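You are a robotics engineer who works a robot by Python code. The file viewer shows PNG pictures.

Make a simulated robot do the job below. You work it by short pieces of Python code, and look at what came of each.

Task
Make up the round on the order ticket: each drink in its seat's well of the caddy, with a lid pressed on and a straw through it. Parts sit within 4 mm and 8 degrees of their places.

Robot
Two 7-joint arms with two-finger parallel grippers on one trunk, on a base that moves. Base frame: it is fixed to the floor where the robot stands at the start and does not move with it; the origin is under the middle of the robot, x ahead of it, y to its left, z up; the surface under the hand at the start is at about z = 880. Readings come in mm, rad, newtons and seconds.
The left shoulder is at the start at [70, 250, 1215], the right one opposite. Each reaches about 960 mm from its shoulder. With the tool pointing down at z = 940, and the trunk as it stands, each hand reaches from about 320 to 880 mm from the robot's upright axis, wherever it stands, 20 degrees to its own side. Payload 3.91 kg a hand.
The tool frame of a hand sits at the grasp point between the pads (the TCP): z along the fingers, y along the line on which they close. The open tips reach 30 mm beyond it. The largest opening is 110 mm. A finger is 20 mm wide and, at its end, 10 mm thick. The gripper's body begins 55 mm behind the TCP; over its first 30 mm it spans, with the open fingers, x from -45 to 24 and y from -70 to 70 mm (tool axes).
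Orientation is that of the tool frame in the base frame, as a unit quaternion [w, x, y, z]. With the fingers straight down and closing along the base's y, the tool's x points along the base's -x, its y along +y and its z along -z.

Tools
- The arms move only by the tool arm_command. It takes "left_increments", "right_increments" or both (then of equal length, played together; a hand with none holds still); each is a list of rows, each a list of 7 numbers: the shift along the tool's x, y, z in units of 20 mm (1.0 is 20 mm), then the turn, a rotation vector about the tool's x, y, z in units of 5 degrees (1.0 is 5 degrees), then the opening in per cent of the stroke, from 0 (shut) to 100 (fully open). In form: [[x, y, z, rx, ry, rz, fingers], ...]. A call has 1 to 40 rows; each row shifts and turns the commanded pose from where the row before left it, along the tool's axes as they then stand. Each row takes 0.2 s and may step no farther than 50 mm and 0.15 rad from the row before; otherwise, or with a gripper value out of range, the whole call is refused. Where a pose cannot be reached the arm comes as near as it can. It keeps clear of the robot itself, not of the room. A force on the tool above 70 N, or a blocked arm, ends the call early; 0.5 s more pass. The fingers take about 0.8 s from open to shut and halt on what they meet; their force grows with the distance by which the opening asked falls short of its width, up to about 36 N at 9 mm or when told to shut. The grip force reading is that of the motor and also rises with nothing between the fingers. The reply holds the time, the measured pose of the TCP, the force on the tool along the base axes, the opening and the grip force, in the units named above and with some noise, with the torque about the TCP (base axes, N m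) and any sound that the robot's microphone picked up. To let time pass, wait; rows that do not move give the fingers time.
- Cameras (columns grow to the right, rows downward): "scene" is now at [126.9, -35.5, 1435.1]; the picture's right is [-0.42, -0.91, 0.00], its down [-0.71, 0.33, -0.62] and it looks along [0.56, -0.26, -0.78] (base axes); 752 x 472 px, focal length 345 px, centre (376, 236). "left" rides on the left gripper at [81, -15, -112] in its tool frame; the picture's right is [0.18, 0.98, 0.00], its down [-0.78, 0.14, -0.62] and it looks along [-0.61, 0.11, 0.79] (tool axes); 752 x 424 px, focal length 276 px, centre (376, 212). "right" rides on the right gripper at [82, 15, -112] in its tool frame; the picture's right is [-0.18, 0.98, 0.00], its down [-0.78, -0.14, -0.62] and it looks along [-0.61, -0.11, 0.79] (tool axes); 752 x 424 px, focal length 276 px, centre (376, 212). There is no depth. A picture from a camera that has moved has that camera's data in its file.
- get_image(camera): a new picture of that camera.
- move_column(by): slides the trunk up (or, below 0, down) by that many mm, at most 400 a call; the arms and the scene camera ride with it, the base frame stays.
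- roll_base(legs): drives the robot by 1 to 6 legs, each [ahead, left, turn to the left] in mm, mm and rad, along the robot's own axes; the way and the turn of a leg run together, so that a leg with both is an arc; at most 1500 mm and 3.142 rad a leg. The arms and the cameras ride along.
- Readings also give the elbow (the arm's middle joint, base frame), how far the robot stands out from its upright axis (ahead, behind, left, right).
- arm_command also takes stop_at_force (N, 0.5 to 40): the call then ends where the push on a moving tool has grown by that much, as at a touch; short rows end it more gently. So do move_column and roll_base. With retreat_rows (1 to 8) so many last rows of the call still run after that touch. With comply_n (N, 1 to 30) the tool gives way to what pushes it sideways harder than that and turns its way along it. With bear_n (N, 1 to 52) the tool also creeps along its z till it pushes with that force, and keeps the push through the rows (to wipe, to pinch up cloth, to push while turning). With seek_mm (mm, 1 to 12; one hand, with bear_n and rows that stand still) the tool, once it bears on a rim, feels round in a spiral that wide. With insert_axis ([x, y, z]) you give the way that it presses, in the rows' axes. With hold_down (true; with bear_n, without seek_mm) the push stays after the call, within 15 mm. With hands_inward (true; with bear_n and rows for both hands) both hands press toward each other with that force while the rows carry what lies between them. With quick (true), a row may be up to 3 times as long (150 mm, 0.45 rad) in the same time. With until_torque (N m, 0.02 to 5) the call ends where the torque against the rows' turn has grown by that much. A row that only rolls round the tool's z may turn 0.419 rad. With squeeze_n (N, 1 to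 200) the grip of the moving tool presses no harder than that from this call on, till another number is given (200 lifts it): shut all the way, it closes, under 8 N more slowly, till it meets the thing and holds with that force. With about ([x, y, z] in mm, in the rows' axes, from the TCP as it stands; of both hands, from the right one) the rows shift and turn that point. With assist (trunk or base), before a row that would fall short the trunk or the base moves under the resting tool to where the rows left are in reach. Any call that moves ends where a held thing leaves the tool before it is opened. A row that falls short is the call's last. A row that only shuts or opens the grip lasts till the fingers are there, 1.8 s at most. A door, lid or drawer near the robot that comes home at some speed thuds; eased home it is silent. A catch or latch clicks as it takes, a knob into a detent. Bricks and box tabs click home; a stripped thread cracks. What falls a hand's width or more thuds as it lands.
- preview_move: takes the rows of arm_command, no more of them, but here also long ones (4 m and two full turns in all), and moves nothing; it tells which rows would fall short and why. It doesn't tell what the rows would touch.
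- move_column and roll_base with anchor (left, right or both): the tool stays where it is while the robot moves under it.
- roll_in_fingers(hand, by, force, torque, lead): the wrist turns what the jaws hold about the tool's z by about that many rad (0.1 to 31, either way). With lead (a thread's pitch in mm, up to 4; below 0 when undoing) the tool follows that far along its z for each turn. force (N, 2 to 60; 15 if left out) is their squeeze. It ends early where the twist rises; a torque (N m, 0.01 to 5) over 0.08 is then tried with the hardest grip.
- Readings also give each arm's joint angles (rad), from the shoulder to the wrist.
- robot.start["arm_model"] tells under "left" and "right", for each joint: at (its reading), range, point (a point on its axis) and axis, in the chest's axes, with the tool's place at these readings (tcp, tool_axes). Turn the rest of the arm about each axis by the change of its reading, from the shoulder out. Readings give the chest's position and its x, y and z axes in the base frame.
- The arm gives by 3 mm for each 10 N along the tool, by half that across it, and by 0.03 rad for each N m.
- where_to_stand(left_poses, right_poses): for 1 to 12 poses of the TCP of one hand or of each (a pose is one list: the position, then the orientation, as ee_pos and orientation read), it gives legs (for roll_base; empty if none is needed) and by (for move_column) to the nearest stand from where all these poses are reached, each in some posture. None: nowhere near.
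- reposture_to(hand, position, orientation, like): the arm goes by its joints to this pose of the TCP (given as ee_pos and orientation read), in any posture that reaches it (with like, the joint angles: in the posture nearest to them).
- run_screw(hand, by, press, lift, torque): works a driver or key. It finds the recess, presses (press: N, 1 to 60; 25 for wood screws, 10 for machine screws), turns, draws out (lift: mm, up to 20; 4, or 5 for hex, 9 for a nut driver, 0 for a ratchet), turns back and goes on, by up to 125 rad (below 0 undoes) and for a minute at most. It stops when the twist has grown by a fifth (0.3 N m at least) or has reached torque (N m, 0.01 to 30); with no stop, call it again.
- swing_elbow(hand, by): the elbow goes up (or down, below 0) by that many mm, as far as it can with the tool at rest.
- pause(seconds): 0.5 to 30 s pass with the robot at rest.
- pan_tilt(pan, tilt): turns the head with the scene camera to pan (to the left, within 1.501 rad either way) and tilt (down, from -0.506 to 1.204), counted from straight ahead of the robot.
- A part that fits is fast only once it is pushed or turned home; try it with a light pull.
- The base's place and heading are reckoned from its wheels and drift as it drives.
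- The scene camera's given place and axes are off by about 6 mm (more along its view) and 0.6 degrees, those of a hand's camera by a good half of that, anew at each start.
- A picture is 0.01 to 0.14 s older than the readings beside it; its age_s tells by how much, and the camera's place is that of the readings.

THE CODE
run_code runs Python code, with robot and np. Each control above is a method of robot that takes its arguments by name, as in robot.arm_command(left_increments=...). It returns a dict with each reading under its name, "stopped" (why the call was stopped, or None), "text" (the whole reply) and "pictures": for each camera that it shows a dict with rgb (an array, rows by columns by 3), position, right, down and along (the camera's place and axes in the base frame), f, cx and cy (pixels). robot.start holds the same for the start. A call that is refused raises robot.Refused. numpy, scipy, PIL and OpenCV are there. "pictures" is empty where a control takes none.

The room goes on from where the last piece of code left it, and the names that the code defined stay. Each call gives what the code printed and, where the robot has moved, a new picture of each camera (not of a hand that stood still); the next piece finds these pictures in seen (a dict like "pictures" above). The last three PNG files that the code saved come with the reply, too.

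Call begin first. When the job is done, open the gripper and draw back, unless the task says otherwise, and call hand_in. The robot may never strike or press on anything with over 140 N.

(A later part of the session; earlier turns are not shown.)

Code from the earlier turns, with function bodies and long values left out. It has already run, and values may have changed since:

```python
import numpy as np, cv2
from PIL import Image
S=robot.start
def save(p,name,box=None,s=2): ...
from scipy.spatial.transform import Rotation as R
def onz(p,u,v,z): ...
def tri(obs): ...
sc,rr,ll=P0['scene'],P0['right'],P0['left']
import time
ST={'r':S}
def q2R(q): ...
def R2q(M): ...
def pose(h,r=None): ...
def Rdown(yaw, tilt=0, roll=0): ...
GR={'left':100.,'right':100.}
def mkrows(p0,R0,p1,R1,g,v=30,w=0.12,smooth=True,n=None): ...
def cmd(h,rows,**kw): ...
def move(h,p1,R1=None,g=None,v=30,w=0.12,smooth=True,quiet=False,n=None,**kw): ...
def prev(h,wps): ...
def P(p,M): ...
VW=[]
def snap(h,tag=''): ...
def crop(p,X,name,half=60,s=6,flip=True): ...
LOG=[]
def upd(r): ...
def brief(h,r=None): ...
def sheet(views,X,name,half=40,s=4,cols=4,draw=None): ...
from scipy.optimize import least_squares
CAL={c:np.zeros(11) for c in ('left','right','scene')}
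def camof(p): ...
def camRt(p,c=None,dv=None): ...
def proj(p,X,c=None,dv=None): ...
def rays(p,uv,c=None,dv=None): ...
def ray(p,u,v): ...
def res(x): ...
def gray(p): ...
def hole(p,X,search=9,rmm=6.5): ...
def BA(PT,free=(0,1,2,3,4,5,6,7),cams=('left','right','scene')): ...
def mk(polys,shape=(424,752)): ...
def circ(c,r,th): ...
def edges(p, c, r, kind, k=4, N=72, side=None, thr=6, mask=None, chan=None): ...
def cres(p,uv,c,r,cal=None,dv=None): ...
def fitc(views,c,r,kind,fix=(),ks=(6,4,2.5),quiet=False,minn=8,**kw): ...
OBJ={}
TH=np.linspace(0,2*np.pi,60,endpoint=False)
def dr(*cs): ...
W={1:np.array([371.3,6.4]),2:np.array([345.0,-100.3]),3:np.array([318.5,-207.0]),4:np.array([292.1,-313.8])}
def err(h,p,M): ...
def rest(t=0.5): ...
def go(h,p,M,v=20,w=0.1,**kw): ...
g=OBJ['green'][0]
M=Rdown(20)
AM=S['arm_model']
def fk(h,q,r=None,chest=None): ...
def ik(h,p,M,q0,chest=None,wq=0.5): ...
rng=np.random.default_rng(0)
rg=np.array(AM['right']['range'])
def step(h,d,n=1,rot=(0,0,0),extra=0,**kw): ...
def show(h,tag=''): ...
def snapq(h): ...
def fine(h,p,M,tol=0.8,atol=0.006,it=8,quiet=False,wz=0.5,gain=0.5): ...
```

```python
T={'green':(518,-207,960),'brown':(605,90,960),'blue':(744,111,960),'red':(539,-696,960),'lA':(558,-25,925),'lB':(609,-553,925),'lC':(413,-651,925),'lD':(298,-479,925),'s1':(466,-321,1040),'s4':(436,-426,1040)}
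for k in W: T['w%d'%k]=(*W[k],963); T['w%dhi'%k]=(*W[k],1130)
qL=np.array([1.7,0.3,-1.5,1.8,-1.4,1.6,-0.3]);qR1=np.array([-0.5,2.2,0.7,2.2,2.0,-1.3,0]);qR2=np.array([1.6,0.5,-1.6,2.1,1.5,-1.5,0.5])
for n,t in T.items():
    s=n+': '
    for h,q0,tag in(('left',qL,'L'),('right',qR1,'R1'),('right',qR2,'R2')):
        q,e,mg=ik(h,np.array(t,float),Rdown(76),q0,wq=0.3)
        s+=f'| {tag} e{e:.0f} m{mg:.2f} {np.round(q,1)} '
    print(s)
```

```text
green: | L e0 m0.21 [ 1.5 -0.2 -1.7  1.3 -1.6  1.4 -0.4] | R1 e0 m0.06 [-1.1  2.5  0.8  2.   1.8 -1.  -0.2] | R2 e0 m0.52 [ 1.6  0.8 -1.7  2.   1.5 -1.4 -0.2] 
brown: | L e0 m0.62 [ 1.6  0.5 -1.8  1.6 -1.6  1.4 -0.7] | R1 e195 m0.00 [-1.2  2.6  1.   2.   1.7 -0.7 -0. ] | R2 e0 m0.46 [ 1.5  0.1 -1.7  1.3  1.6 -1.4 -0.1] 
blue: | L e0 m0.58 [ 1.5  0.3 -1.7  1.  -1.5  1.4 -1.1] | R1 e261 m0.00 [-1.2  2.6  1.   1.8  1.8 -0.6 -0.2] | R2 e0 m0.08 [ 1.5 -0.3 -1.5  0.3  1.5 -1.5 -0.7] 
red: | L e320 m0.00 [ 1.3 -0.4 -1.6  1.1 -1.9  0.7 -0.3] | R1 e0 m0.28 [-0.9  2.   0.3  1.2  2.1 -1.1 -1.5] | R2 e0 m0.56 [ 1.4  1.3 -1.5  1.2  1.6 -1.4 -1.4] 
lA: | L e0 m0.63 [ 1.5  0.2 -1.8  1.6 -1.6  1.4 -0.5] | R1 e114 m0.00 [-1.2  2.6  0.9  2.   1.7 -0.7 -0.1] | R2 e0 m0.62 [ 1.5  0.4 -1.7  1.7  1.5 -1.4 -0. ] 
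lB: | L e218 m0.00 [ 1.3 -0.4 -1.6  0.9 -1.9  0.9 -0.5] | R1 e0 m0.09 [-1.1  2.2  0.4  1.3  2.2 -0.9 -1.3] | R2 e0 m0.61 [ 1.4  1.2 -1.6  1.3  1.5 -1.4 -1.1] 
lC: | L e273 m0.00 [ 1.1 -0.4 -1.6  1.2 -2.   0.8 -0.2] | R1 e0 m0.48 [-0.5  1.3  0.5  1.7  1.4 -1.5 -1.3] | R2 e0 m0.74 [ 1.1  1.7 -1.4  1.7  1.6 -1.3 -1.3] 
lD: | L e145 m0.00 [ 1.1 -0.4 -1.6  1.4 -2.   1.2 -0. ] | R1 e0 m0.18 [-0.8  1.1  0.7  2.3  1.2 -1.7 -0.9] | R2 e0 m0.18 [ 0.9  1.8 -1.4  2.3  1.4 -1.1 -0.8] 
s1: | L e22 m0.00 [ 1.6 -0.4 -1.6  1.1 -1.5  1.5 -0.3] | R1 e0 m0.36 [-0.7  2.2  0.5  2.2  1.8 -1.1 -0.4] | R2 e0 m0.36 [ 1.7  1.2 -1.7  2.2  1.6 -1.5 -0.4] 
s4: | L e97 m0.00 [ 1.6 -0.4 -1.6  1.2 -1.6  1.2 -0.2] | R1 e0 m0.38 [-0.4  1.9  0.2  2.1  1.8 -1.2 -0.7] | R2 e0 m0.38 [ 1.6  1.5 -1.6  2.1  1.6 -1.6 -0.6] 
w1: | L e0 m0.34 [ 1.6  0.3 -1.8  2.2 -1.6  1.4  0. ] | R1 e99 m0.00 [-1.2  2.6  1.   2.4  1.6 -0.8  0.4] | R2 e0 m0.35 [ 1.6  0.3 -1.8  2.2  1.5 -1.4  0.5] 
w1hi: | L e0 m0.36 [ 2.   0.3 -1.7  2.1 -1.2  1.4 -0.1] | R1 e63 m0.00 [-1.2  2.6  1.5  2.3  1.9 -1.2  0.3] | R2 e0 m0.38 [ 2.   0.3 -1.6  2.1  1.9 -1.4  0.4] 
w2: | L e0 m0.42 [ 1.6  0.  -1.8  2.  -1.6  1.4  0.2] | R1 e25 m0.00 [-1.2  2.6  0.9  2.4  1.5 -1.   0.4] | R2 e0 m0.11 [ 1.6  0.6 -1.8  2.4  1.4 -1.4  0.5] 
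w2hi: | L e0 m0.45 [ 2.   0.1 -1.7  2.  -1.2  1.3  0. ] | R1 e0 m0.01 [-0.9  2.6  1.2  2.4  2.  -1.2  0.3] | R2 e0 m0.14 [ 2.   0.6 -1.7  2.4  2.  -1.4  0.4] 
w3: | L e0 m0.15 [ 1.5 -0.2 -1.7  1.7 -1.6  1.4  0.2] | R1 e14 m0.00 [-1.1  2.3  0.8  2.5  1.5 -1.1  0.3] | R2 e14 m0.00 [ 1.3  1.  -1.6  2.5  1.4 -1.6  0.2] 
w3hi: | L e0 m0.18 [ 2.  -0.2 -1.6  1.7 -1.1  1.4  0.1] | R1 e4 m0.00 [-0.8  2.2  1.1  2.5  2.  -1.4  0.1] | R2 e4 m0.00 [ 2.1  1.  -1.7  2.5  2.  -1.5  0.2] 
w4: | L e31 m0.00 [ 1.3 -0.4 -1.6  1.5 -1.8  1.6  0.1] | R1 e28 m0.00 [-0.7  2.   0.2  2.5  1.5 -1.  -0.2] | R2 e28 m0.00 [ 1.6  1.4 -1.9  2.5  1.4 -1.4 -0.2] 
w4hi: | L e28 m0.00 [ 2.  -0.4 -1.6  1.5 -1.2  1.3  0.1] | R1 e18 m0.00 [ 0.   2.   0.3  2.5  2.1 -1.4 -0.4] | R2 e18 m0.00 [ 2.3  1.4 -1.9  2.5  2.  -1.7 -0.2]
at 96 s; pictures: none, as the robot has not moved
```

```python
move('right',(510,-215,1160),Rdown(20),v=20)
move('right',(440,-540,1200),Rdown(20),v=25)
q=np.array(ST['r']['right_joint angles'])
q2,e,mg=ik('right',np.array((440,-540,1200.)),Rdown(20),np.array([1.6,1.6,-1.4,q[3],q[4],q[5],q[6]]),wq=0.2)
print(q,q2,e,mg)
for t in np.linspace(0,1,7):
    pp,MM,pts=fk('right',q+(q2-q)*t);print(pp,MM[:,2],pts[3])
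```

```text
right t 98.0 p [ 508.6 -215.9 1159.6] z [ 0.  0. -1.] yaw 20.0 F [ 0.2 -0.6  0. ] T [0.   0.02 0.02] open 110.1 gf 0.1 stopped None
    q [-0.717  2.428  0.871  1.981  2.119 -1.297  0.616] elb [282.4, -498.9, 1439.3] chest [4.4, -0.4, 1215.0] []
right t 103.2 p [ 442.3 -540.4 1201.3] z [ 0.  0. -1.] yaw 20.0 F [-1.   0.4  0.4] T [0.01 0.02 0.  ] open 110.1 gf 0.0 stopped None
    q [-0.286  1.702  0.66   1.838  1.798 -1.888  0.014] elb [101.5, -646.4, 1272.3] chest [3.4, -1.6, 1214.7] []
[-0.286  1.702  0.66   1.838  1.798 -1.888  0.014] [ 2.09   1.483 -1.656  1.829  1.734 -1.976  0.029] 0.0003251030766125568 0.031260405397096847
[ 436.91  -538.324 1203.575] [ 0.004 -0.002 -1.   ] [ 102.615 -644.799 1272.873]
[ 421.454 -557.696 1198.589] [ 0.006  0.016 -1.   ] [  83.642 -647.547 1260.499]
[ 414.416 -565.809 1189.01 ] [ 0.007  0.046 -0.999] [  76.441 -649.316 1243.442]
[ 416.383 -563.739 1180.737] [ 0.006  0.07  -0.998] [  80.851 -649.985 1228.638]
[ 424.516 -555.179 1178.701] [ 0.002  0.074 -0.997] [  93.309 -649.602 1221.846]
[ 434.035 -545.418 1185.255] [-0.     0.05  -0.999] [ 107.882 -648.363 1226.163]
[ 440. -540. 1200.] [ 0. -0. -1.] [ 117.862 -646.568 1241.229]
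at 103 s; pictures: scene, right
```

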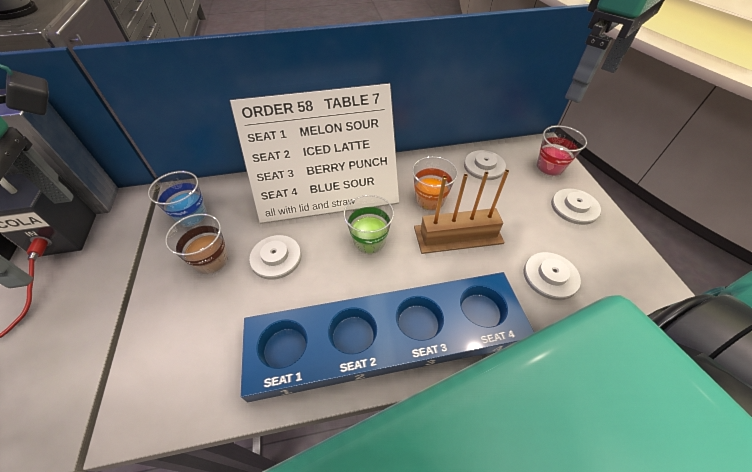

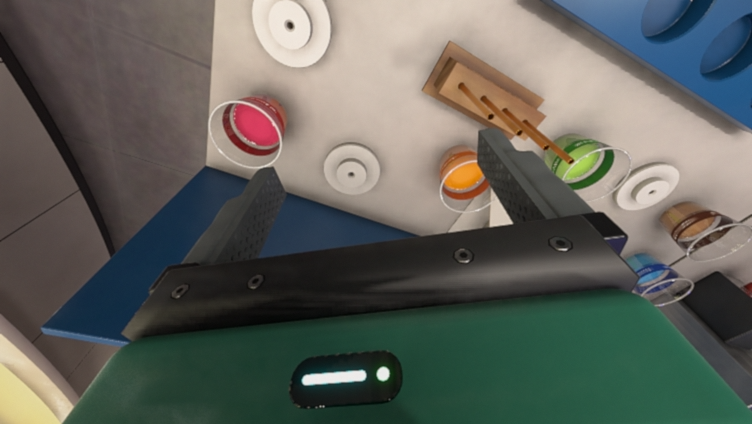

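```python
tp=np.array((440,-560,1170.))
q2,e,mg=ik('right',tp,Rdown(20),np.array([1.9,1.5,-1.6,1.8,1.7,-1.8,0]),wq=0.3);print(q2,e,mg)
r=upd(robot.reposture_to(hand='right',position=list(map(float,tp)),orientation=list(map(float,R2q(Rdown(20)))),like=list(map(float,q2))));brief('right')
G=np.array([517.8,-206.7])
M=Rdown(-14)
prev('left',[((480,0,1130),Rdown(30)),((*G,1100),M),((*G,960),M),((*G,1050),M),((*W[1],1050),Rdown(76)),((*W[1],962),Rdown(76))])
prev('left',[((480,0,1130),Rdown(30)),((*G,1100),M),((*G,960),M),((*G,1050),M),((*W[1],1050),Rdown(-104)),((*W[1],962),Rdown(-104))])
```

```text
[ 1.951  1.525 -1.579  1.82   1.684 -1.925 -0.034] 0.000642993793219345 0.08164929583572955
right t 109.0 p [ 439.  -559.7 1168.5] z [-0.002  0.002 -1.   ] yaw 19.9 F [-0.9  0.6 -0.9] T [ 0.02 -0.06  0.01] open 110.1 gf 0.2 stopped None
    q [ 1.     1.517 -0.6    1.84   1.655 -1.962 -0.024] elb [107.5, -649.6, 1218.5] chest [2.8, -1.4, 1221.1] []
every row is in reach
left hand would fall short: row 5, 6 (row 5: joint 7 at its end (1 is at the shoulder); short by 19.0 mm and 0.122 rad; another posture of the arm reaches the last pose; with assist the robot looks for a place from which the rows are in reach)
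at 109 s; pictures: scene, right
```

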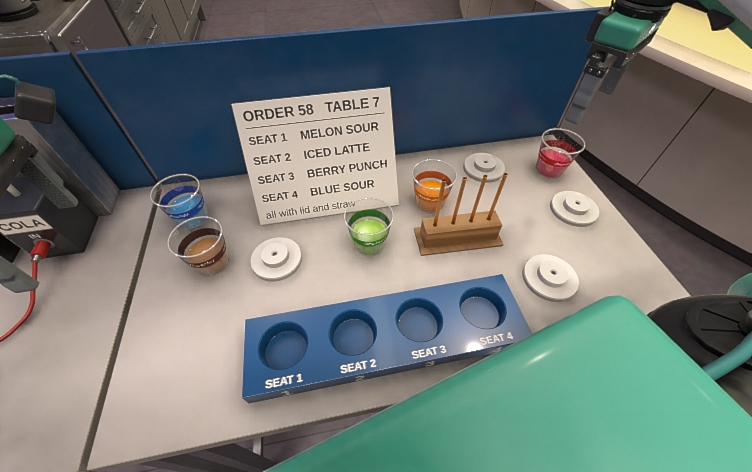

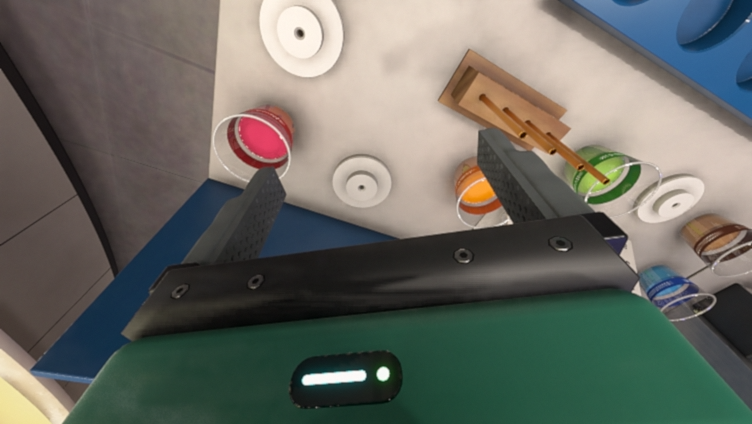

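```python
M=Rdown(0)
move('left',(490,-20,1140),Rdown(30),v=25)
move('left',(G[0],G[1],1130),M,v=20)
go('left',(*G,1045),M,v=12)
rest()
p=snap('left');x,E=fitc([p],(*G,964.8),45,'ridge',fix=(2,),ks=(8,5,3,2.5))
x,E=fitc([p],(*G,964.8),45,'ridge',fix=(3,),ks=(8,5,3,2.5))
```

```text
left t 112.2 p [ 489.4  -18.6 1142.3] z [-0.001  0.002 -1.   ] yaw 29.5 F [0.3 0.3 0.6] T [ 0.01 -0.04  0.02] open 110.0 gf 0.0 stopped None
    q [ 1.761  0.302 -1.491  1.817 -1.365  1.66  -1.096] elb [449.9, 349.6, 1300.9] chest [4.0, -2.0, 1223.4] []
left t 115.6 p [ 517.3 -205.  1130.9] z [ 0.  0. -1.] yaw 0.1 F [-0.4  0.   0.6] T [-0.01  0.03 -0.02] open 110.0 gf 0.1 stopped None
    q [ 1.731 -0.173 -1.494  1.283 -1.435  1.66  -1.674] elb [454.7, 161.3, 1288.7] chest [4.7, -3.3, 1223.1] []
fine 1 err [-0.2  0.7  0. ] [ 0.     0.    -0.002]
left t 118.6 p [ 518.  -207.4 1045. ] z [ 0.  0. -1.] yaw 0.1 F [ 0.  -0.4 -0.2] T [ 0.02 -0.02  0.  ] open 110.0 gf 0.1 stopped None
    q [ 1.62  -0.169 -1.59   1.312 -1.52   1.555 -1.658] elb [458.9, 164.2, 1240.4] chest [4.7, -3.3, 1223.1] []
view 25 left 
[ 519.  -207.7  964.8   44.3] n 72 views 1 med res 0.11
[ 520.3 -207.5  961.7   45. ] n 72 views 1 med res 0.11
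at 119 s; pictures: scene, left
```

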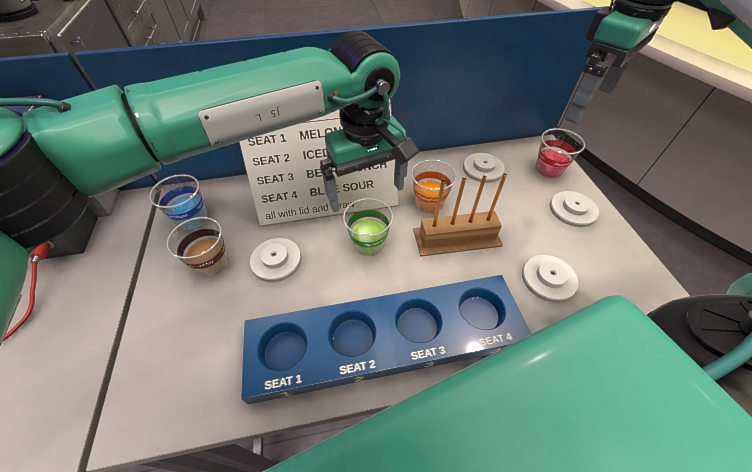

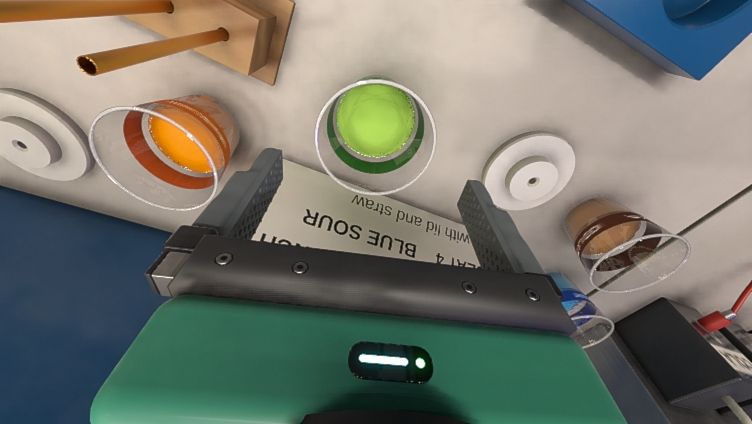

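```python
from scipy.sparse import lil_matrix
def circleBA(views,objs,free,sp=0.5,sa=0.001,verbose=True,k=3):
    # objs: name->(x[4],kind,thr,viewfilter,group)
    D=[]
    for n,(x,kind,thr,vf,grp) in objs.items():
        for vi,p in enumerate(views):
            if vf is not None and not vf(p): continue
            e=edges(p,x[:3],x[3],kind,k,N=48,thr=thr)
            if len(e)>=10: D.append((n,vi,e))
    names=list(objs);grps=sorted({o[4] for o in objs.values()});cams=['left','right'];nf=len(free)
    o1=2*nf;o2=o1+2*len(names);o3=o2+2*len(grps)
    sig=np.array([3,3,5,.006,.006,.006,.01,.02,.01,1,1])[list(free)]
    x0=np.r_[np.concatenate([CAL[c][list(free)] for c in cams]),np.concatenate([objs[n][0][:2] for n in names]),np.concatenate([np.mean([o[0][2:] for o in objs.values() if o[4]==g_],0) for g_ in grps]),np.zeros(6*len(views))]
    def unp(x):
        C={}
        for j,cn in enumerate(cams): c=np.zeros(11);c[list(free)]=x[j*nf:(j+1)*nf];C[cn]=c
        O={n:np.r_[x[o1+2*i:o1+2*i+2],x[o2+2*grps.index(objs[n][4]):][:2]] for i,n in enumerate(names)}
        return C,O
    def res(x):
        C,O=unp(x);out=[]
        for n,vi,e in D:
            r_=cres(views[vi],e,O[n][:3],O[n][3],C[views[vi]['cam']],x[o3+6*vi:o3+6*vi+6])/0.5
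            out.append(np.sign(r_)*np.sqrt(np.log1p(r_**2))*0.6)
        return np.r_[np.concatenate(out),x[:o1]/np.r_[sig,sig],(x[o3:].reshape(-1,6)/[sp,sp,sp,sa,sa,sa]).ravel()]
    m=len(res(x0));J=lil_matrix((m,len(x0)),dtype=int);i=0
    for n,vi,e in D:
        sl=slice(i,i+len(e));j=cams.index(views[vi]['cam']);J[sl,j*nf:(j+1)*nf]=1;a=o1+2*names.index(n);J[sl,a:a+2]=1;a=o2+2*grps.index(objs[n][4]);J[sl,a:a+2]=1;J[sl,o3+6*vi:o3+6*vi+6]=1;i+=len(e)
    for a in range(o1): J[i+a,a]=1
    for a in range(6*len(views)): J[i+o1+a,o3+a]=1
    from scipy.optimize._numdiff import approx_derivative,group_columns
    J=J.tocsr();gr=group_columns(J)
    jac=lambda x: approx_derivative(res,x,method='2-point',abs_step=1e-5,sparsity=(J,gr)).toarray()
    s=least_squares(res,x0,jac=jac,x_scale='jac',max_nfev=15)
    C,O=unp(s.x);cov=np.linalg.inv(s.jac.T@s.jac);sd=np.sqrt(np.diag(cov))
    print('cost',s.cost,'n',m)
    for j,c in enumerate(cams): print(c,np.round(C[c],4).tolist(),'sd',np.round(sd[j*nf:(j+1)*nf],4).tolist())
    if verbose:
        for n in names: print(n,np.round(O[n],1))
    dv=s.x[o3:].reshape(-1,6);print('dv rms',np.round(np.sqrt((dv**2).mean(0)),4))
    return C,O,dv
views=[rr,ll]+[v for i,v in enumerate(VW) if i not in(2,23,24)]
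early=[id(v) for v in (rr,ll,VW[0],VW[1])]
objs={}
for n in('green','orange','red','blue','brown'): objs[n]=(OBJ[n][0],'ridge',6,(lambda p:id(p) not in early) if n=='brown' else None,'rim')
for n in 'ABCD':
    objs['k'+n]=(OBJ['k'+n][0],'in',4,None,'knob');objs['d'+n]=(OBJ['d'+n][0],'in',4,None,'disc')
t0=time.time()
C1,O1,dv1=circleBA(views,objs,(0,1,2,3,4,5));print(time.time()-t0)
C2,O2,dv2=circleBA(views,objs,(0,1,2,3,4,5,6,7))
```

```text
cost 153.03253565686998 n 5382
left [1.4576, 0.0703, -7.4304, 0.0045, -0.0068, 0.0037, 0.0, 0.0, 0.0, 0.0, 0.0] sd [0.278, 0.4829, 0.5218, 0.0008, 0.0007, 0.0007]
right [1.4603, 5.1231, 8.5453, 0.0011, -0.0053, 0.0057, 0.0, 0.0, 0.0, 0.0, 0.0] sd [0.2495, 0.4683, 0.4721, 0.0006, 0.0006, 0.0005]
green [ 518.5 -207.2  965.9   44.7]
orange [ 565.7 -376.   965.9   44.7]
red [ 538.  -694.9  965.9   44.7]
blue [743.3 111.3 965.9  44.7]
brown [604.8  90.  965.9  44.7]
kA [558.2 -25.4 903.8  25. ]
dA [558.2 -25.4 891.8  48.1]
kB [ 608.5 -553.4  903.8   25. ]
dB [ 608.5 -553.4  891.8   48.1]
kC [ 412.7 -650.6  903.8   25. ]
dC [ 412.6 -650.6  891.8   48.1]
kD [ 299.  -479.1  903.8   25. ]
dD [ 298.9 -479.1  891.8   48.1]
dv rms [0.514 0.357 0.318 0.001 0.001 0.001]
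14.383805274963379
cost 152.16276430558938 n 5386
left [1.519, 0.0714, -7.3194, 0.0045, -0.0071, 0.0038, -0.0006, 0.0005, 0.0, 0.0, 0.0] sd [0.2948, 0.511, 0.6377, 0.0008, 0.0008, 0.0007, 0.0016, 0.0005]
right [1.4534, 5.0673, 8.2004, 0.001, -0.0053, 0.0057, 0.0012, 0.0001, 0.0, 0.0, 0.0] sd [0.2504, 0.4906, 0.5789, 0.0007, 0.0006, 0.0006, 0.0014, 0.0004]
green [ 518.5 -207.2  965.9   44.7]
orange [ 565.7 -376.1  965.9   44.7]
red [ 538.1 -694.8  965.9   44.7]
blue [743.3 111.2 965.9  44.7]
brown [604.8  89.9 965.9  44.7]
kA [558.2 -25.4 903.7  25. ]
dA [558.2 -25.4 891.8  48.1]
kB [ 608.6 -553.4  903.7   25. ]
dB [ 608.5 -553.4  891.8   48.1]
kC [ 412.7 -650.6  903.7   25. ]
dC [ 412.7 -650.5  891.8   48.1]
kD [ 299.  -479.1  903.7   25. ]
dD [ 299.  -479.1  891.8   48.1]
dv rms [0.511 0.357 0.323 0.001 0.001 0.001]
at 119 s; pictures: none, as the robot has not moved
```

```python
CAL.update(C1);O=O1
RZ=965.9;RR=44.7
x,E=fitc([VW[25]],(*G,RZ),RR,'ridge',fix=(2,),ks=(8,5,3,2.5))
G=np.array([518.6,-207.3]);M=Rdown(0)
move('left',(*G,1005),M,v=10)
fine('left',(*G,1005),M)
p=snapq('left');x,E=fitc([p],(*G,RZ),RR,'ridge',fix=(2,),ks=(8,5,3,2.5))
assert np.linalg.norm(x[:2]-G)<3
r=move('left',(*G,962),M,v=5,smooth=False,stop_at_force=4)
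fine('left',(*G,962),M)
p=snap('left');x,E=fitc([p],(*G,RZ),RR,'ridge',fix=(2,),ks=(8,5,3,2.5))
```

```text
[ 518.7 -207.4  965.9   44.6] n 72 views 1 med res 0.10
left t 120.8 p [ 516.6 -207.9 1006.1] z [ 0.  0. -1.] yaw 0.1 F [ 0.3  0.4 -0.3] T [-0.01  0.04 -0.01] open 110.0 gf 0.1 stopped None
    q [ 1.569 -0.169 -1.635  1.312 -1.56   1.506 -1.656] elb [461.2, 162.1, 1220.5] chest [4.7, -3.3, 1223.1] []
fine 2 err [ 0.5 -0.1 -0.9] [ 0.     0.    -0.002]
[ 520.6 -208.4  965.9   44.5] n 72 views 1 med res 0.14
left t 124.3 p [ 521.  -206.4  961.2] z [ 0.  0. -1.] yaw 0.1 F [-0.2 -0.2  0.1] T [ 0.02 -0.02  0.01] open 110.0 gf 0.1 stopped None
    q [ 1.51  -0.178 -1.684  1.288 -1.602  1.454 -1.669] elb [460.8, 158.8, 1197.1] chest [4.7, -3.3, 1223.1] []
fine 2 err [-0.4  0.3  0.5] [ 0.     0.    -0.002]
view 26 left 
[ 519.7 -207.8  965.9   45. ] n 42 views 1 med res 0.30
at 126 s; pictures: scene, left
```

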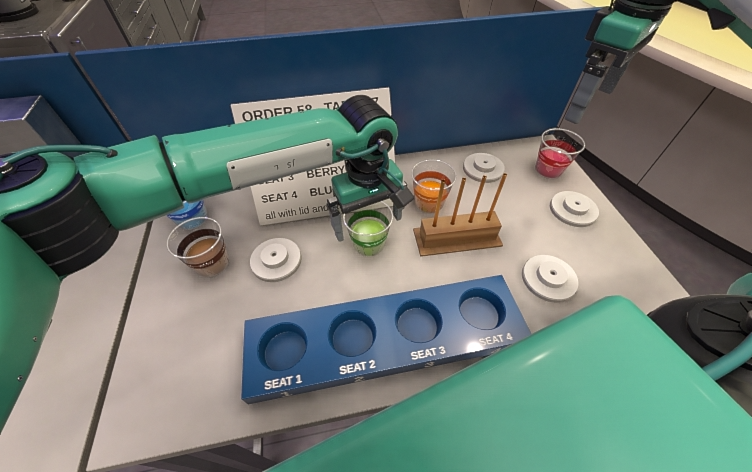

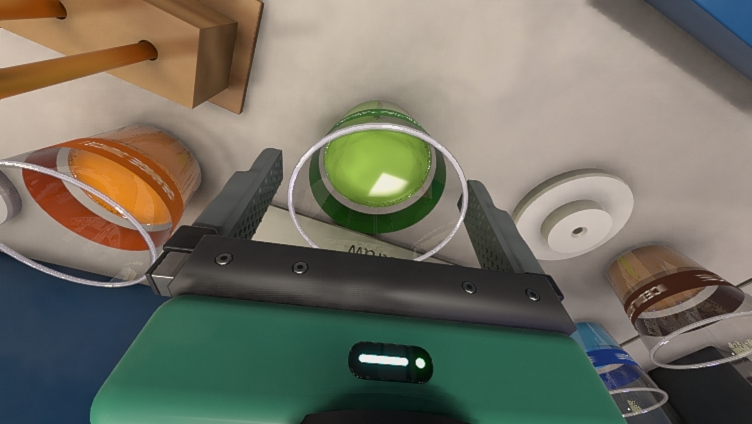

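```python
def tool2w(h,X,r=None):
    p,M=pose(h,r);return p+np.asarray(X,float)@M.T
print(proj(VW[26],tool2w('left',[(10,-55,30),(-10,-55,30),(10,55,30),(-10,55,30),(0,0,0)])))
def grip(h,g,n=1,**kw):
    GR[h]=g
    r=cmd(h,[[0,0,0,0,0,0,float(g)]]*n,**kw);brief(h);return r
grip('left',90,2)
r=grip('left',0,3,squeeze_n=10)
rest();brief('left');print(r['text'][:300])
p=snap('left');x,E=fitc([p],(*G,RZ),RR,'ridge',fix=(2,),ks=(8,5,3,2.5))
save(p,'a.png',(220,60,560,300),4)
```

```text
[[286.52  146.316]
 [287.272 176.058]
 [468.012 174.94 ]
 [456.698 200.908]
 [377.783 204.189]]
left t 126.4 p [ 518.5 -207.4  961.4] z [ 0.004  0.002 -1.   ] yaw -0.1 F [-0.1  0.1  0.2] T [ 0.02 -0.05  0.02] open 99.2 gf 0.1 stopped None
    q [ 1.511 -0.18  -1.684  1.292 -1.604  1.452 -1.669] elb [459.3, 159.7, 1199.6] chest [4.7, -3.3, 1223.1] []
left t 128.0 p [ 518.3 -207.6  961. ] z [ 0.004 -0.    -1.   ] yaw -0.1 F [ 0.2 -0.4  0.5] T [0.02 0.04 0.  ] open 85.4 gf 8.7 stopped None
    q [ 1.511 -0.178 -1.686  1.293 -1.606  1.452 -1.667] elb [459.3, 159.7, 1199.6] chest [4.7, -3.4, 1223.1] []
left t 128.5 p [ 518.2 -207.5  961. ] z [ 0.004 -0.    -1.   ] yaw -0.1 F [-0.7 -0.9  1.1] T [ 0.01  0.01 -0.01] open 85.3 gf 7.6 stopped None
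    q [ 1.511 -0.178 -1.684  1.295 -1.606  1.452 -1.667] elb [459.4, 157.9, 1201.1] chest [4.7, -3.4, 1223.1] []
clock: 128.0
left_ee_pos: [518.3, -207.6, 961.0]
left_orientation: [0.002, 0.001, 1.0, 0.0]
left_wrist_force: [0.2, -0.4, 0.5]
left_mean force: [0.13, -0.06, 0.19]
left_torque: [0.02, 0.04, 0.0]
left_opening: 85.4
left_grip_force: 8.7
left_joint angles: [1.511, -0.178, -1.686, 1.293, -1.606, 1.452, 
view 27 left 
[ 517.7 -208.5  965.9   43.8] n 40 views 1 med res 0.33
at 129 s; pictures: scene, left, a.png
```

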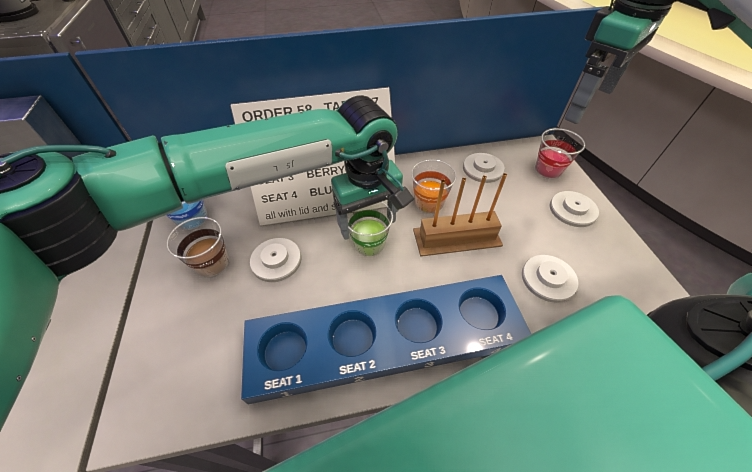

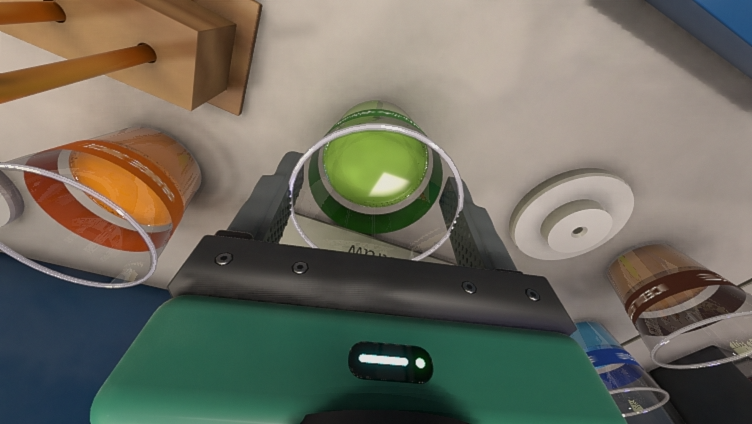

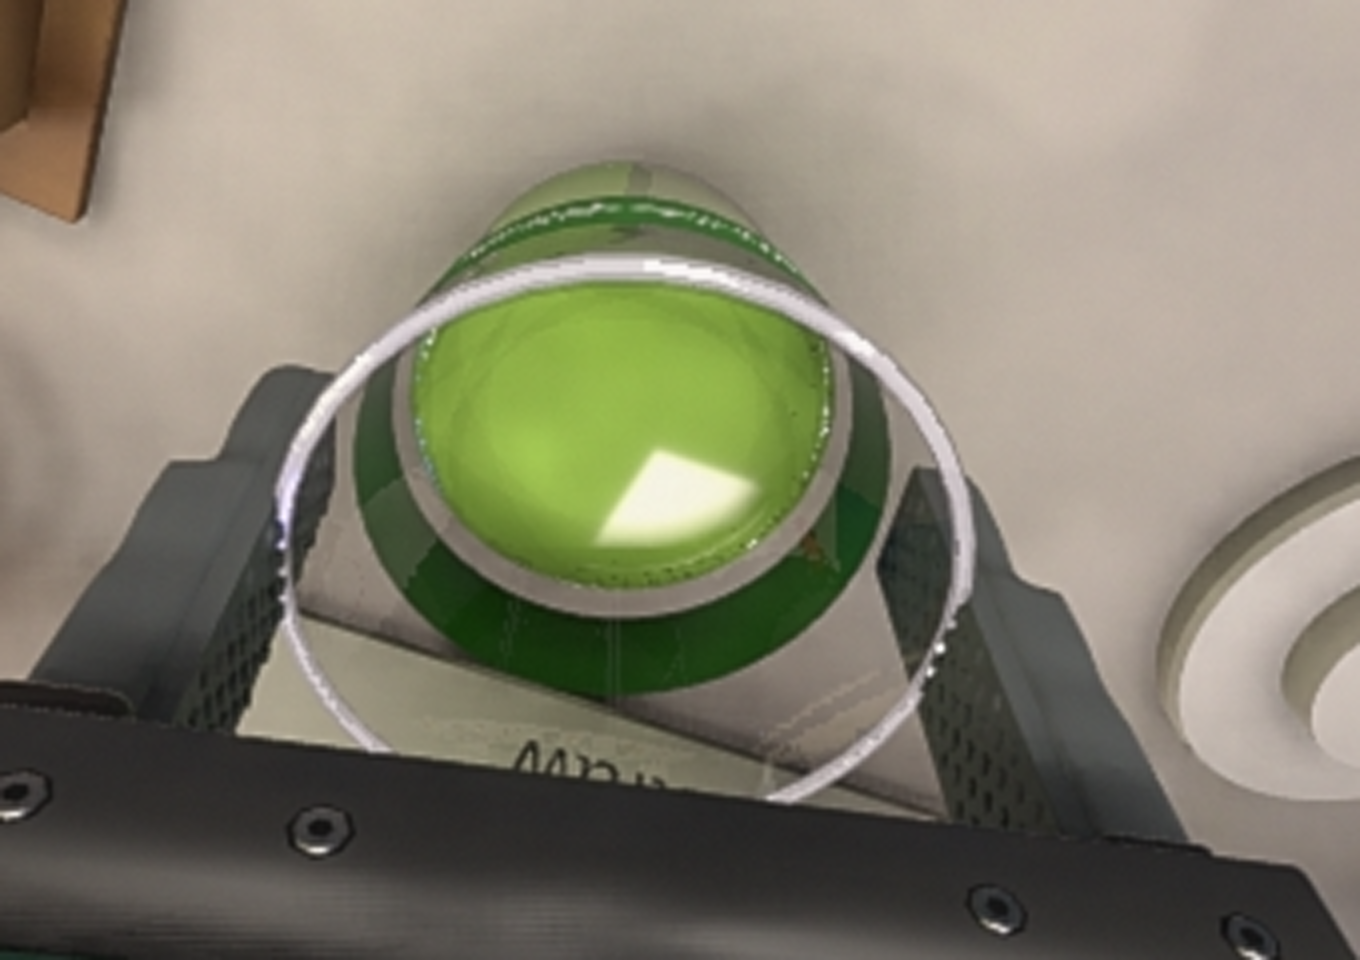

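```python
def meanF(h,t=1.0):
    r=rest(t);return np.array(r.get(h+'_mean force',r[h+'_wrist_force']))
F0=meanF('left');print(F0)
move('left',(*G,978),M,v=4)
print(meanF('left'))
p=snap('left');z=pose('left')[0][2]
x,E=fitc([p],(*G,z+5),RR,'ridge',fix=(2,),ks=(8,5,3,2.5))
print(pose('left')[0])
Image.fromarray(np.hstack([VW[-2]['rgb'][60:300,240:520],VW[-1]['rgb'][60:300,240:520]])).resize((1680,720),Image.BICUBIC).save('a.png')
```

```text
[ 0.1  -0.29  0.39]
left t 131.4 p [ 519.  -207.1  977.8] z [ 0.004 -0.    -1.   ] yaw -0.1 F [ 0.5  0.3 -0.7] T [-0.03  0.    0.02] open 85.3 gf 7.9 stopped None
    q [ 1.534 -0.173 -1.667  1.306 -1.588  1.471 -1.665] elb [457.6, 161.5, 1206.2] chest [4.8, -3.3, 1223.1] []
[ 0.17  0.01 -1.48]
view 28 left 
[ 518.8 -207.5  982.8   43.9] n 40 views 1 med res 0.31
[ 519.  -207.1  977.8]
at 132 s; pictures: scene, left, a.png
```

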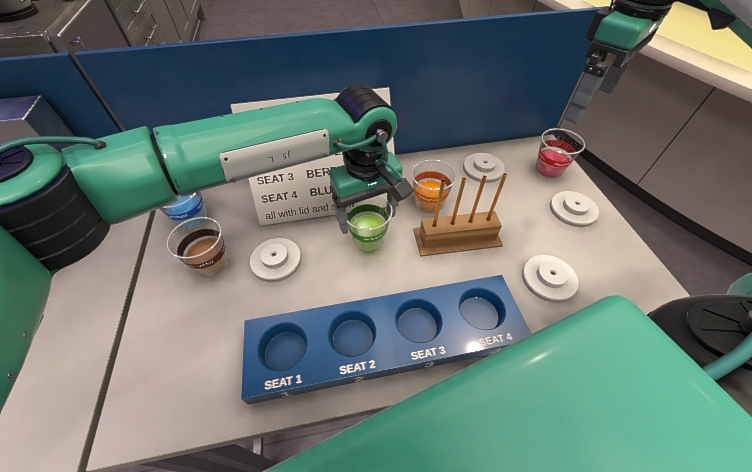

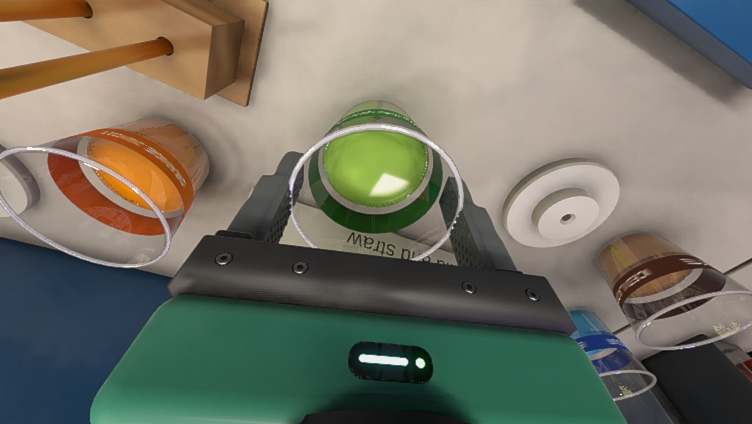

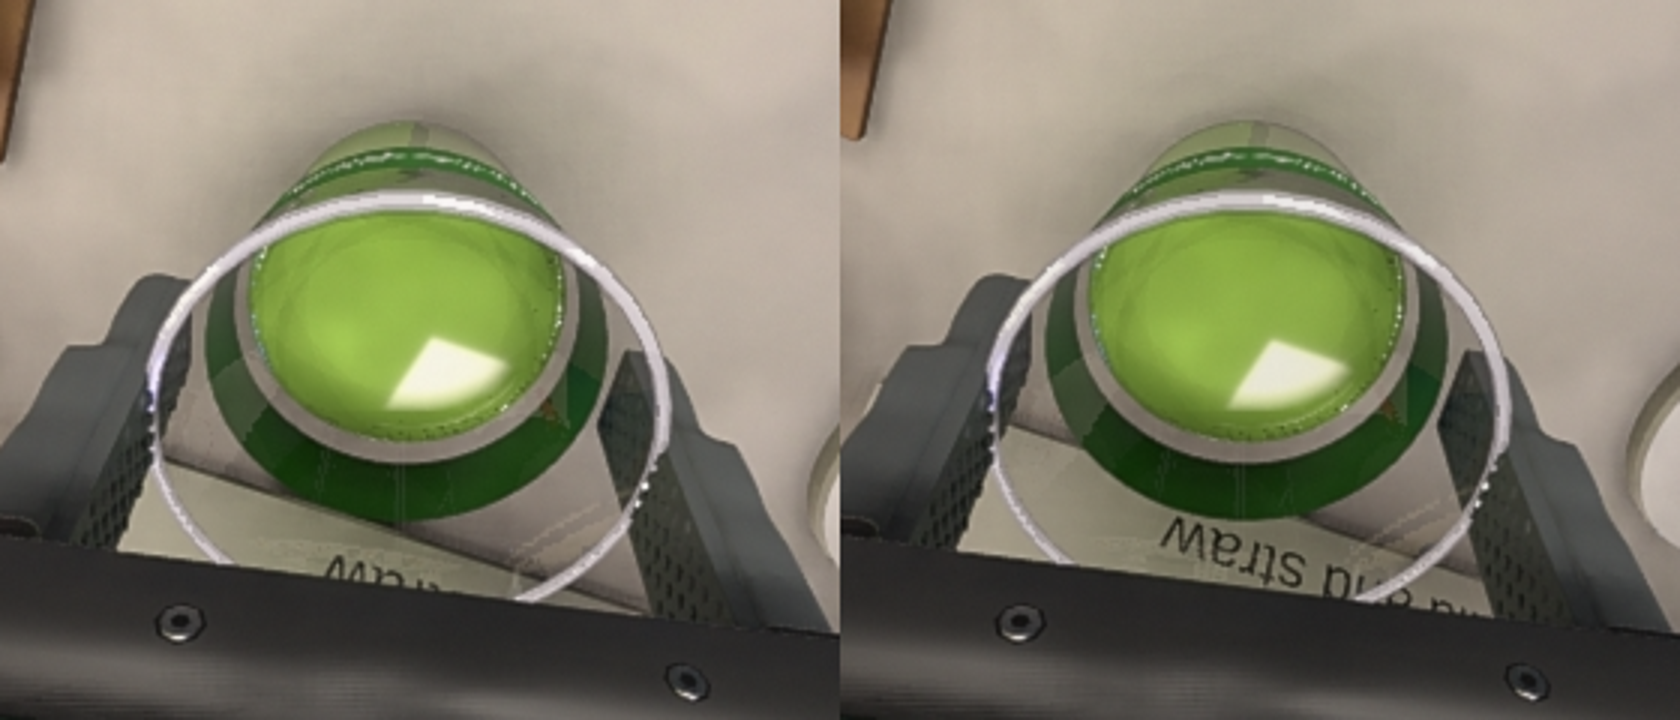

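```python
HV=[rr,ll]+VW[:22]
for k in W:
    print(k,end=' ');OBJ['w%d'%k]=fitc(HV,(*W[k],914),39.5,'in' if 0 else 'out',ks=(3,2.5),thr=2.5)
move('left',(*G,1030),M,v=8)
M=Rdown(76)
move('left',(*W[1],1030),M,v=12,w=0.07)
fine('left',(*W[1],1030),M)
rest(1)
p=snap('left');ps=snap('scene')
im=p['rgb'].copy();im=cv2.resize(im,None,fx=2,fy=2,interpolation=cv2.INTER_CUBIC)
for k in (1,2):
    for u,v in proj(p,circ((*W[k],914),39.5,TH)): cv2.circle(im,(int(u*2+.5),int(v*2+.5)),1,(255,0,0),-1)
Image.fromarray(im).save('a.png')
```

```text
1 [371.8   6.4 915.4  38.8] n 406 views 6 med res 0.43
2 [ 345.5 -100.   915.1   38.9] n 356 views 6 med res 0.52
3 [ 318.4 -206.6  914.8   38.7] n 364 views 7 med res 0.59
4 [ 292.2 -313.3  914.5   38.9] n 320 views 8 med res 0.53
left t 134.7 p [ 518.2 -207.  1030.8] z [-0.008 -0.004 -1.   ] yaw -0.1 F [-0.1 -0.1 -1.7] T [ 0.01  0.01 -0.01] open 85.3 gf 7.8 stopped None
    q [ 1.6   -0.169 -1.604  1.309 -1.527  1.536 -1.669] elb [462.8, 162.4, 1235.4] chest [4.8, -3.3, 1223.1] []
left t 141.5 p [ 369.8    5.8 1030.2] z [ 0.004  0.001 -1.   ] yaw 75.9 F [ 0.1 -0.9 -1.1] T [ 0.02 -0.02 -0.02] open 85.3 gf 7.5 stopped None
    q [ 1.646  0.344 -1.639  2.208 -1.546  1.499  0.045] elb [449.9, 365.8, 1247.5] chest [4.9, -2.5, 1221.1] []
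fine 3 err [0.5 0.3 0.3] [ 0.003 -0.     0.002]
view 29 left 
view 30 scene
at 144 s; pictures: scene, left, a.png
```

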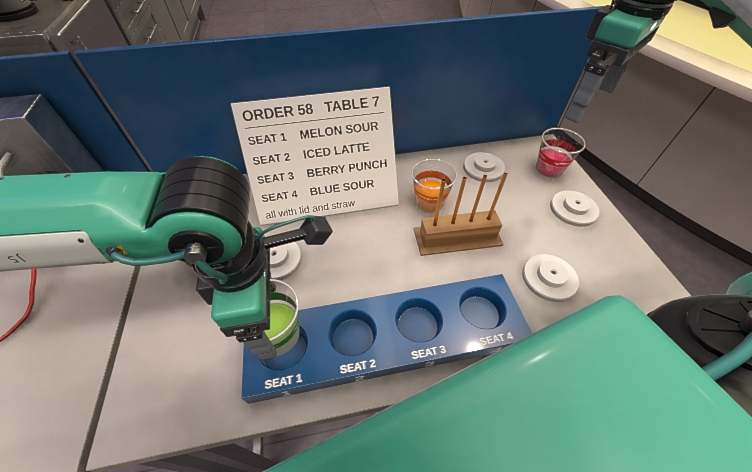

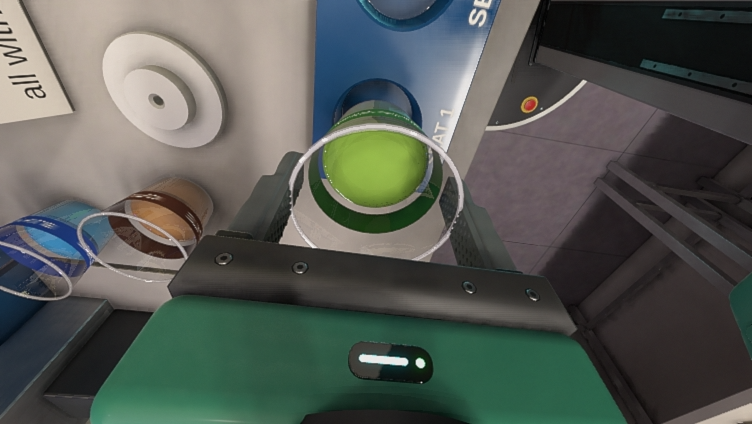

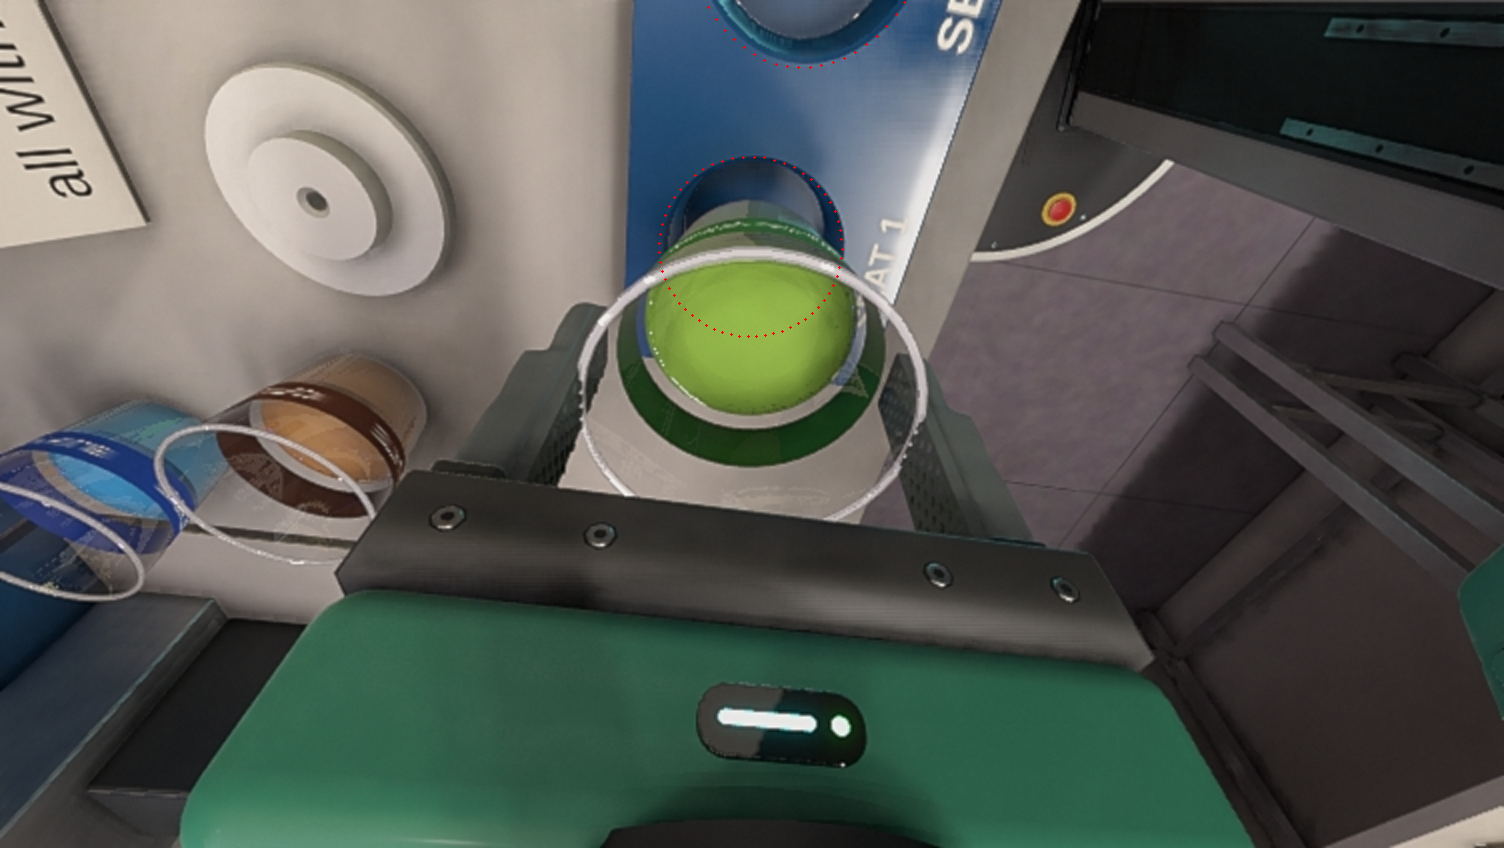

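```python
W={1:np.array([371.9,6.6]),2:np.array([345.3,-100.1]),3:np.array([318.7,-206.7]),4:np.array([292.1,-313.4])}
def lower_cup(h,c,M,z0=976,zmin=958):
    r=move(h,(*c,1003),M,v=8,quiet=True);fine(h,(*c,1003),M,tol=1.2)
    r=move(h,(*c,z0),M,v=4,smooth=False,stop_at_force=3)
    if r['stopped']: return r
    fine(h,(*c,z0),M)
    F0=meanF(h,0.6);print('F0',F0)
    while pose(h)[0][2]>zmin:
        e,_=err(h,(*c,0),M)
        r=step(h,(0.4*e[0],0.4*e[1],-2));F=meanF(h,0.6)
        print(pose(h)[0],F)
        if F[2]-F0[2]>1.3: break
lower_cup('left',W[1],M)
p=snap('left')
```

```text
fine 1 err [-0.5  0.3 -1.5] [0.003 0.003 0.001]
left t 147.8 p [370.5   6.6 974.5] z [ 0.004 -0.005 -1.   ] yaw 75.9 F [ 0.1 -0.3 -0.4] T [ 0.02 -0.01  0.02] open 85.3 gf 8.1 stopped None
    q [ 1.557  0.347 -1.724  2.201 -1.684  1.447  0.045] elb [452.4, 367.6, 1214.1] chest [4.9, -2.6, 1221.1] []
fine 8 err [-0.3 -1.5 -0.4] [-0.004  0.002  0.002]
F0 [ 0.13  0.07 -1.28]
[371.9   4.5 974.7] [ 0.29 -0.32 -1.09]
[372.8   7.6 973.1] [-0.28  0.13 -1.27]
[373.4   5.6 970.8] [-0.88  0.38 -1.05]
[372.1   7.  970. ] [ 1.01 -0.49  1.91]
view 31 left
at 158 s; pictures: scene, left
```

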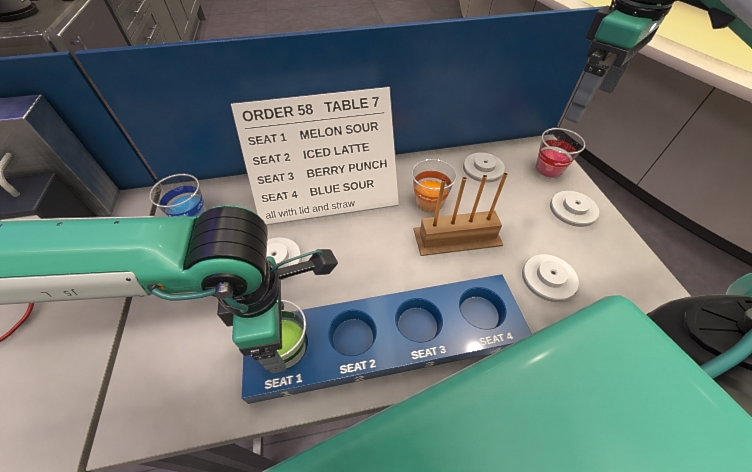

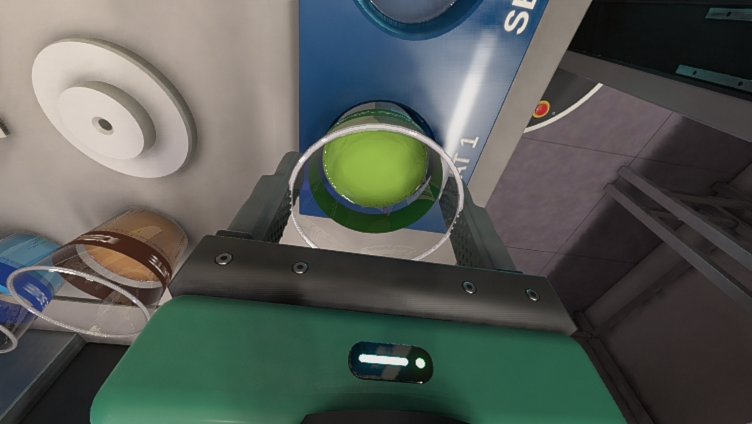

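```python
for k in (1,2,3):
    for z0,r0 in((890,34),(885,35)):
        x,E=fitc(HV,(*W[k],z0),r0,'in',ks=(4,2.5),thr=3,side=lambda c:c<0.05)
x,E=fitc(HV,(*W[1],890),34,'in',ks=(4,2.5),thr=3,side=lambda c:c<0.05)
sheet([6,7,8,9,10,21],x[:3],'a.png',55,5,3,dr(x))
# table height from the foot of the lids
x2,E=fitc(HV,(*O['dA'][:2],882),48,'any',ks=(2.5,2),thr=2,side=lambda c:c>0.35,fix=(0,1,3))
```

```text
[372.1   6.4 892.   32.6] n 264 views 6 med res 0.30
[372.1   6.4 892.   32.6] n 264 views 6 med res 0.30
[345.6 -99.9 891.8  32.8] n 221 views 6 med res 0.33
[345.6 -99.9 891.8  32.8] n 221 views 6 med res 0.33
[ 319.2 -206.2  890.8   33.2] n 234 views 7 med res 0.50
[ 319.2 -206.2  890.8   33.2] n 233 views 7 med res 0.50
[372.1   6.4 892.   32.6] n 264 views 6 med res 0.30
[558.2 -25.4 879.4  48. ] n 205 views 11 med res 0.38
at 158 s; pictures: a.png
```

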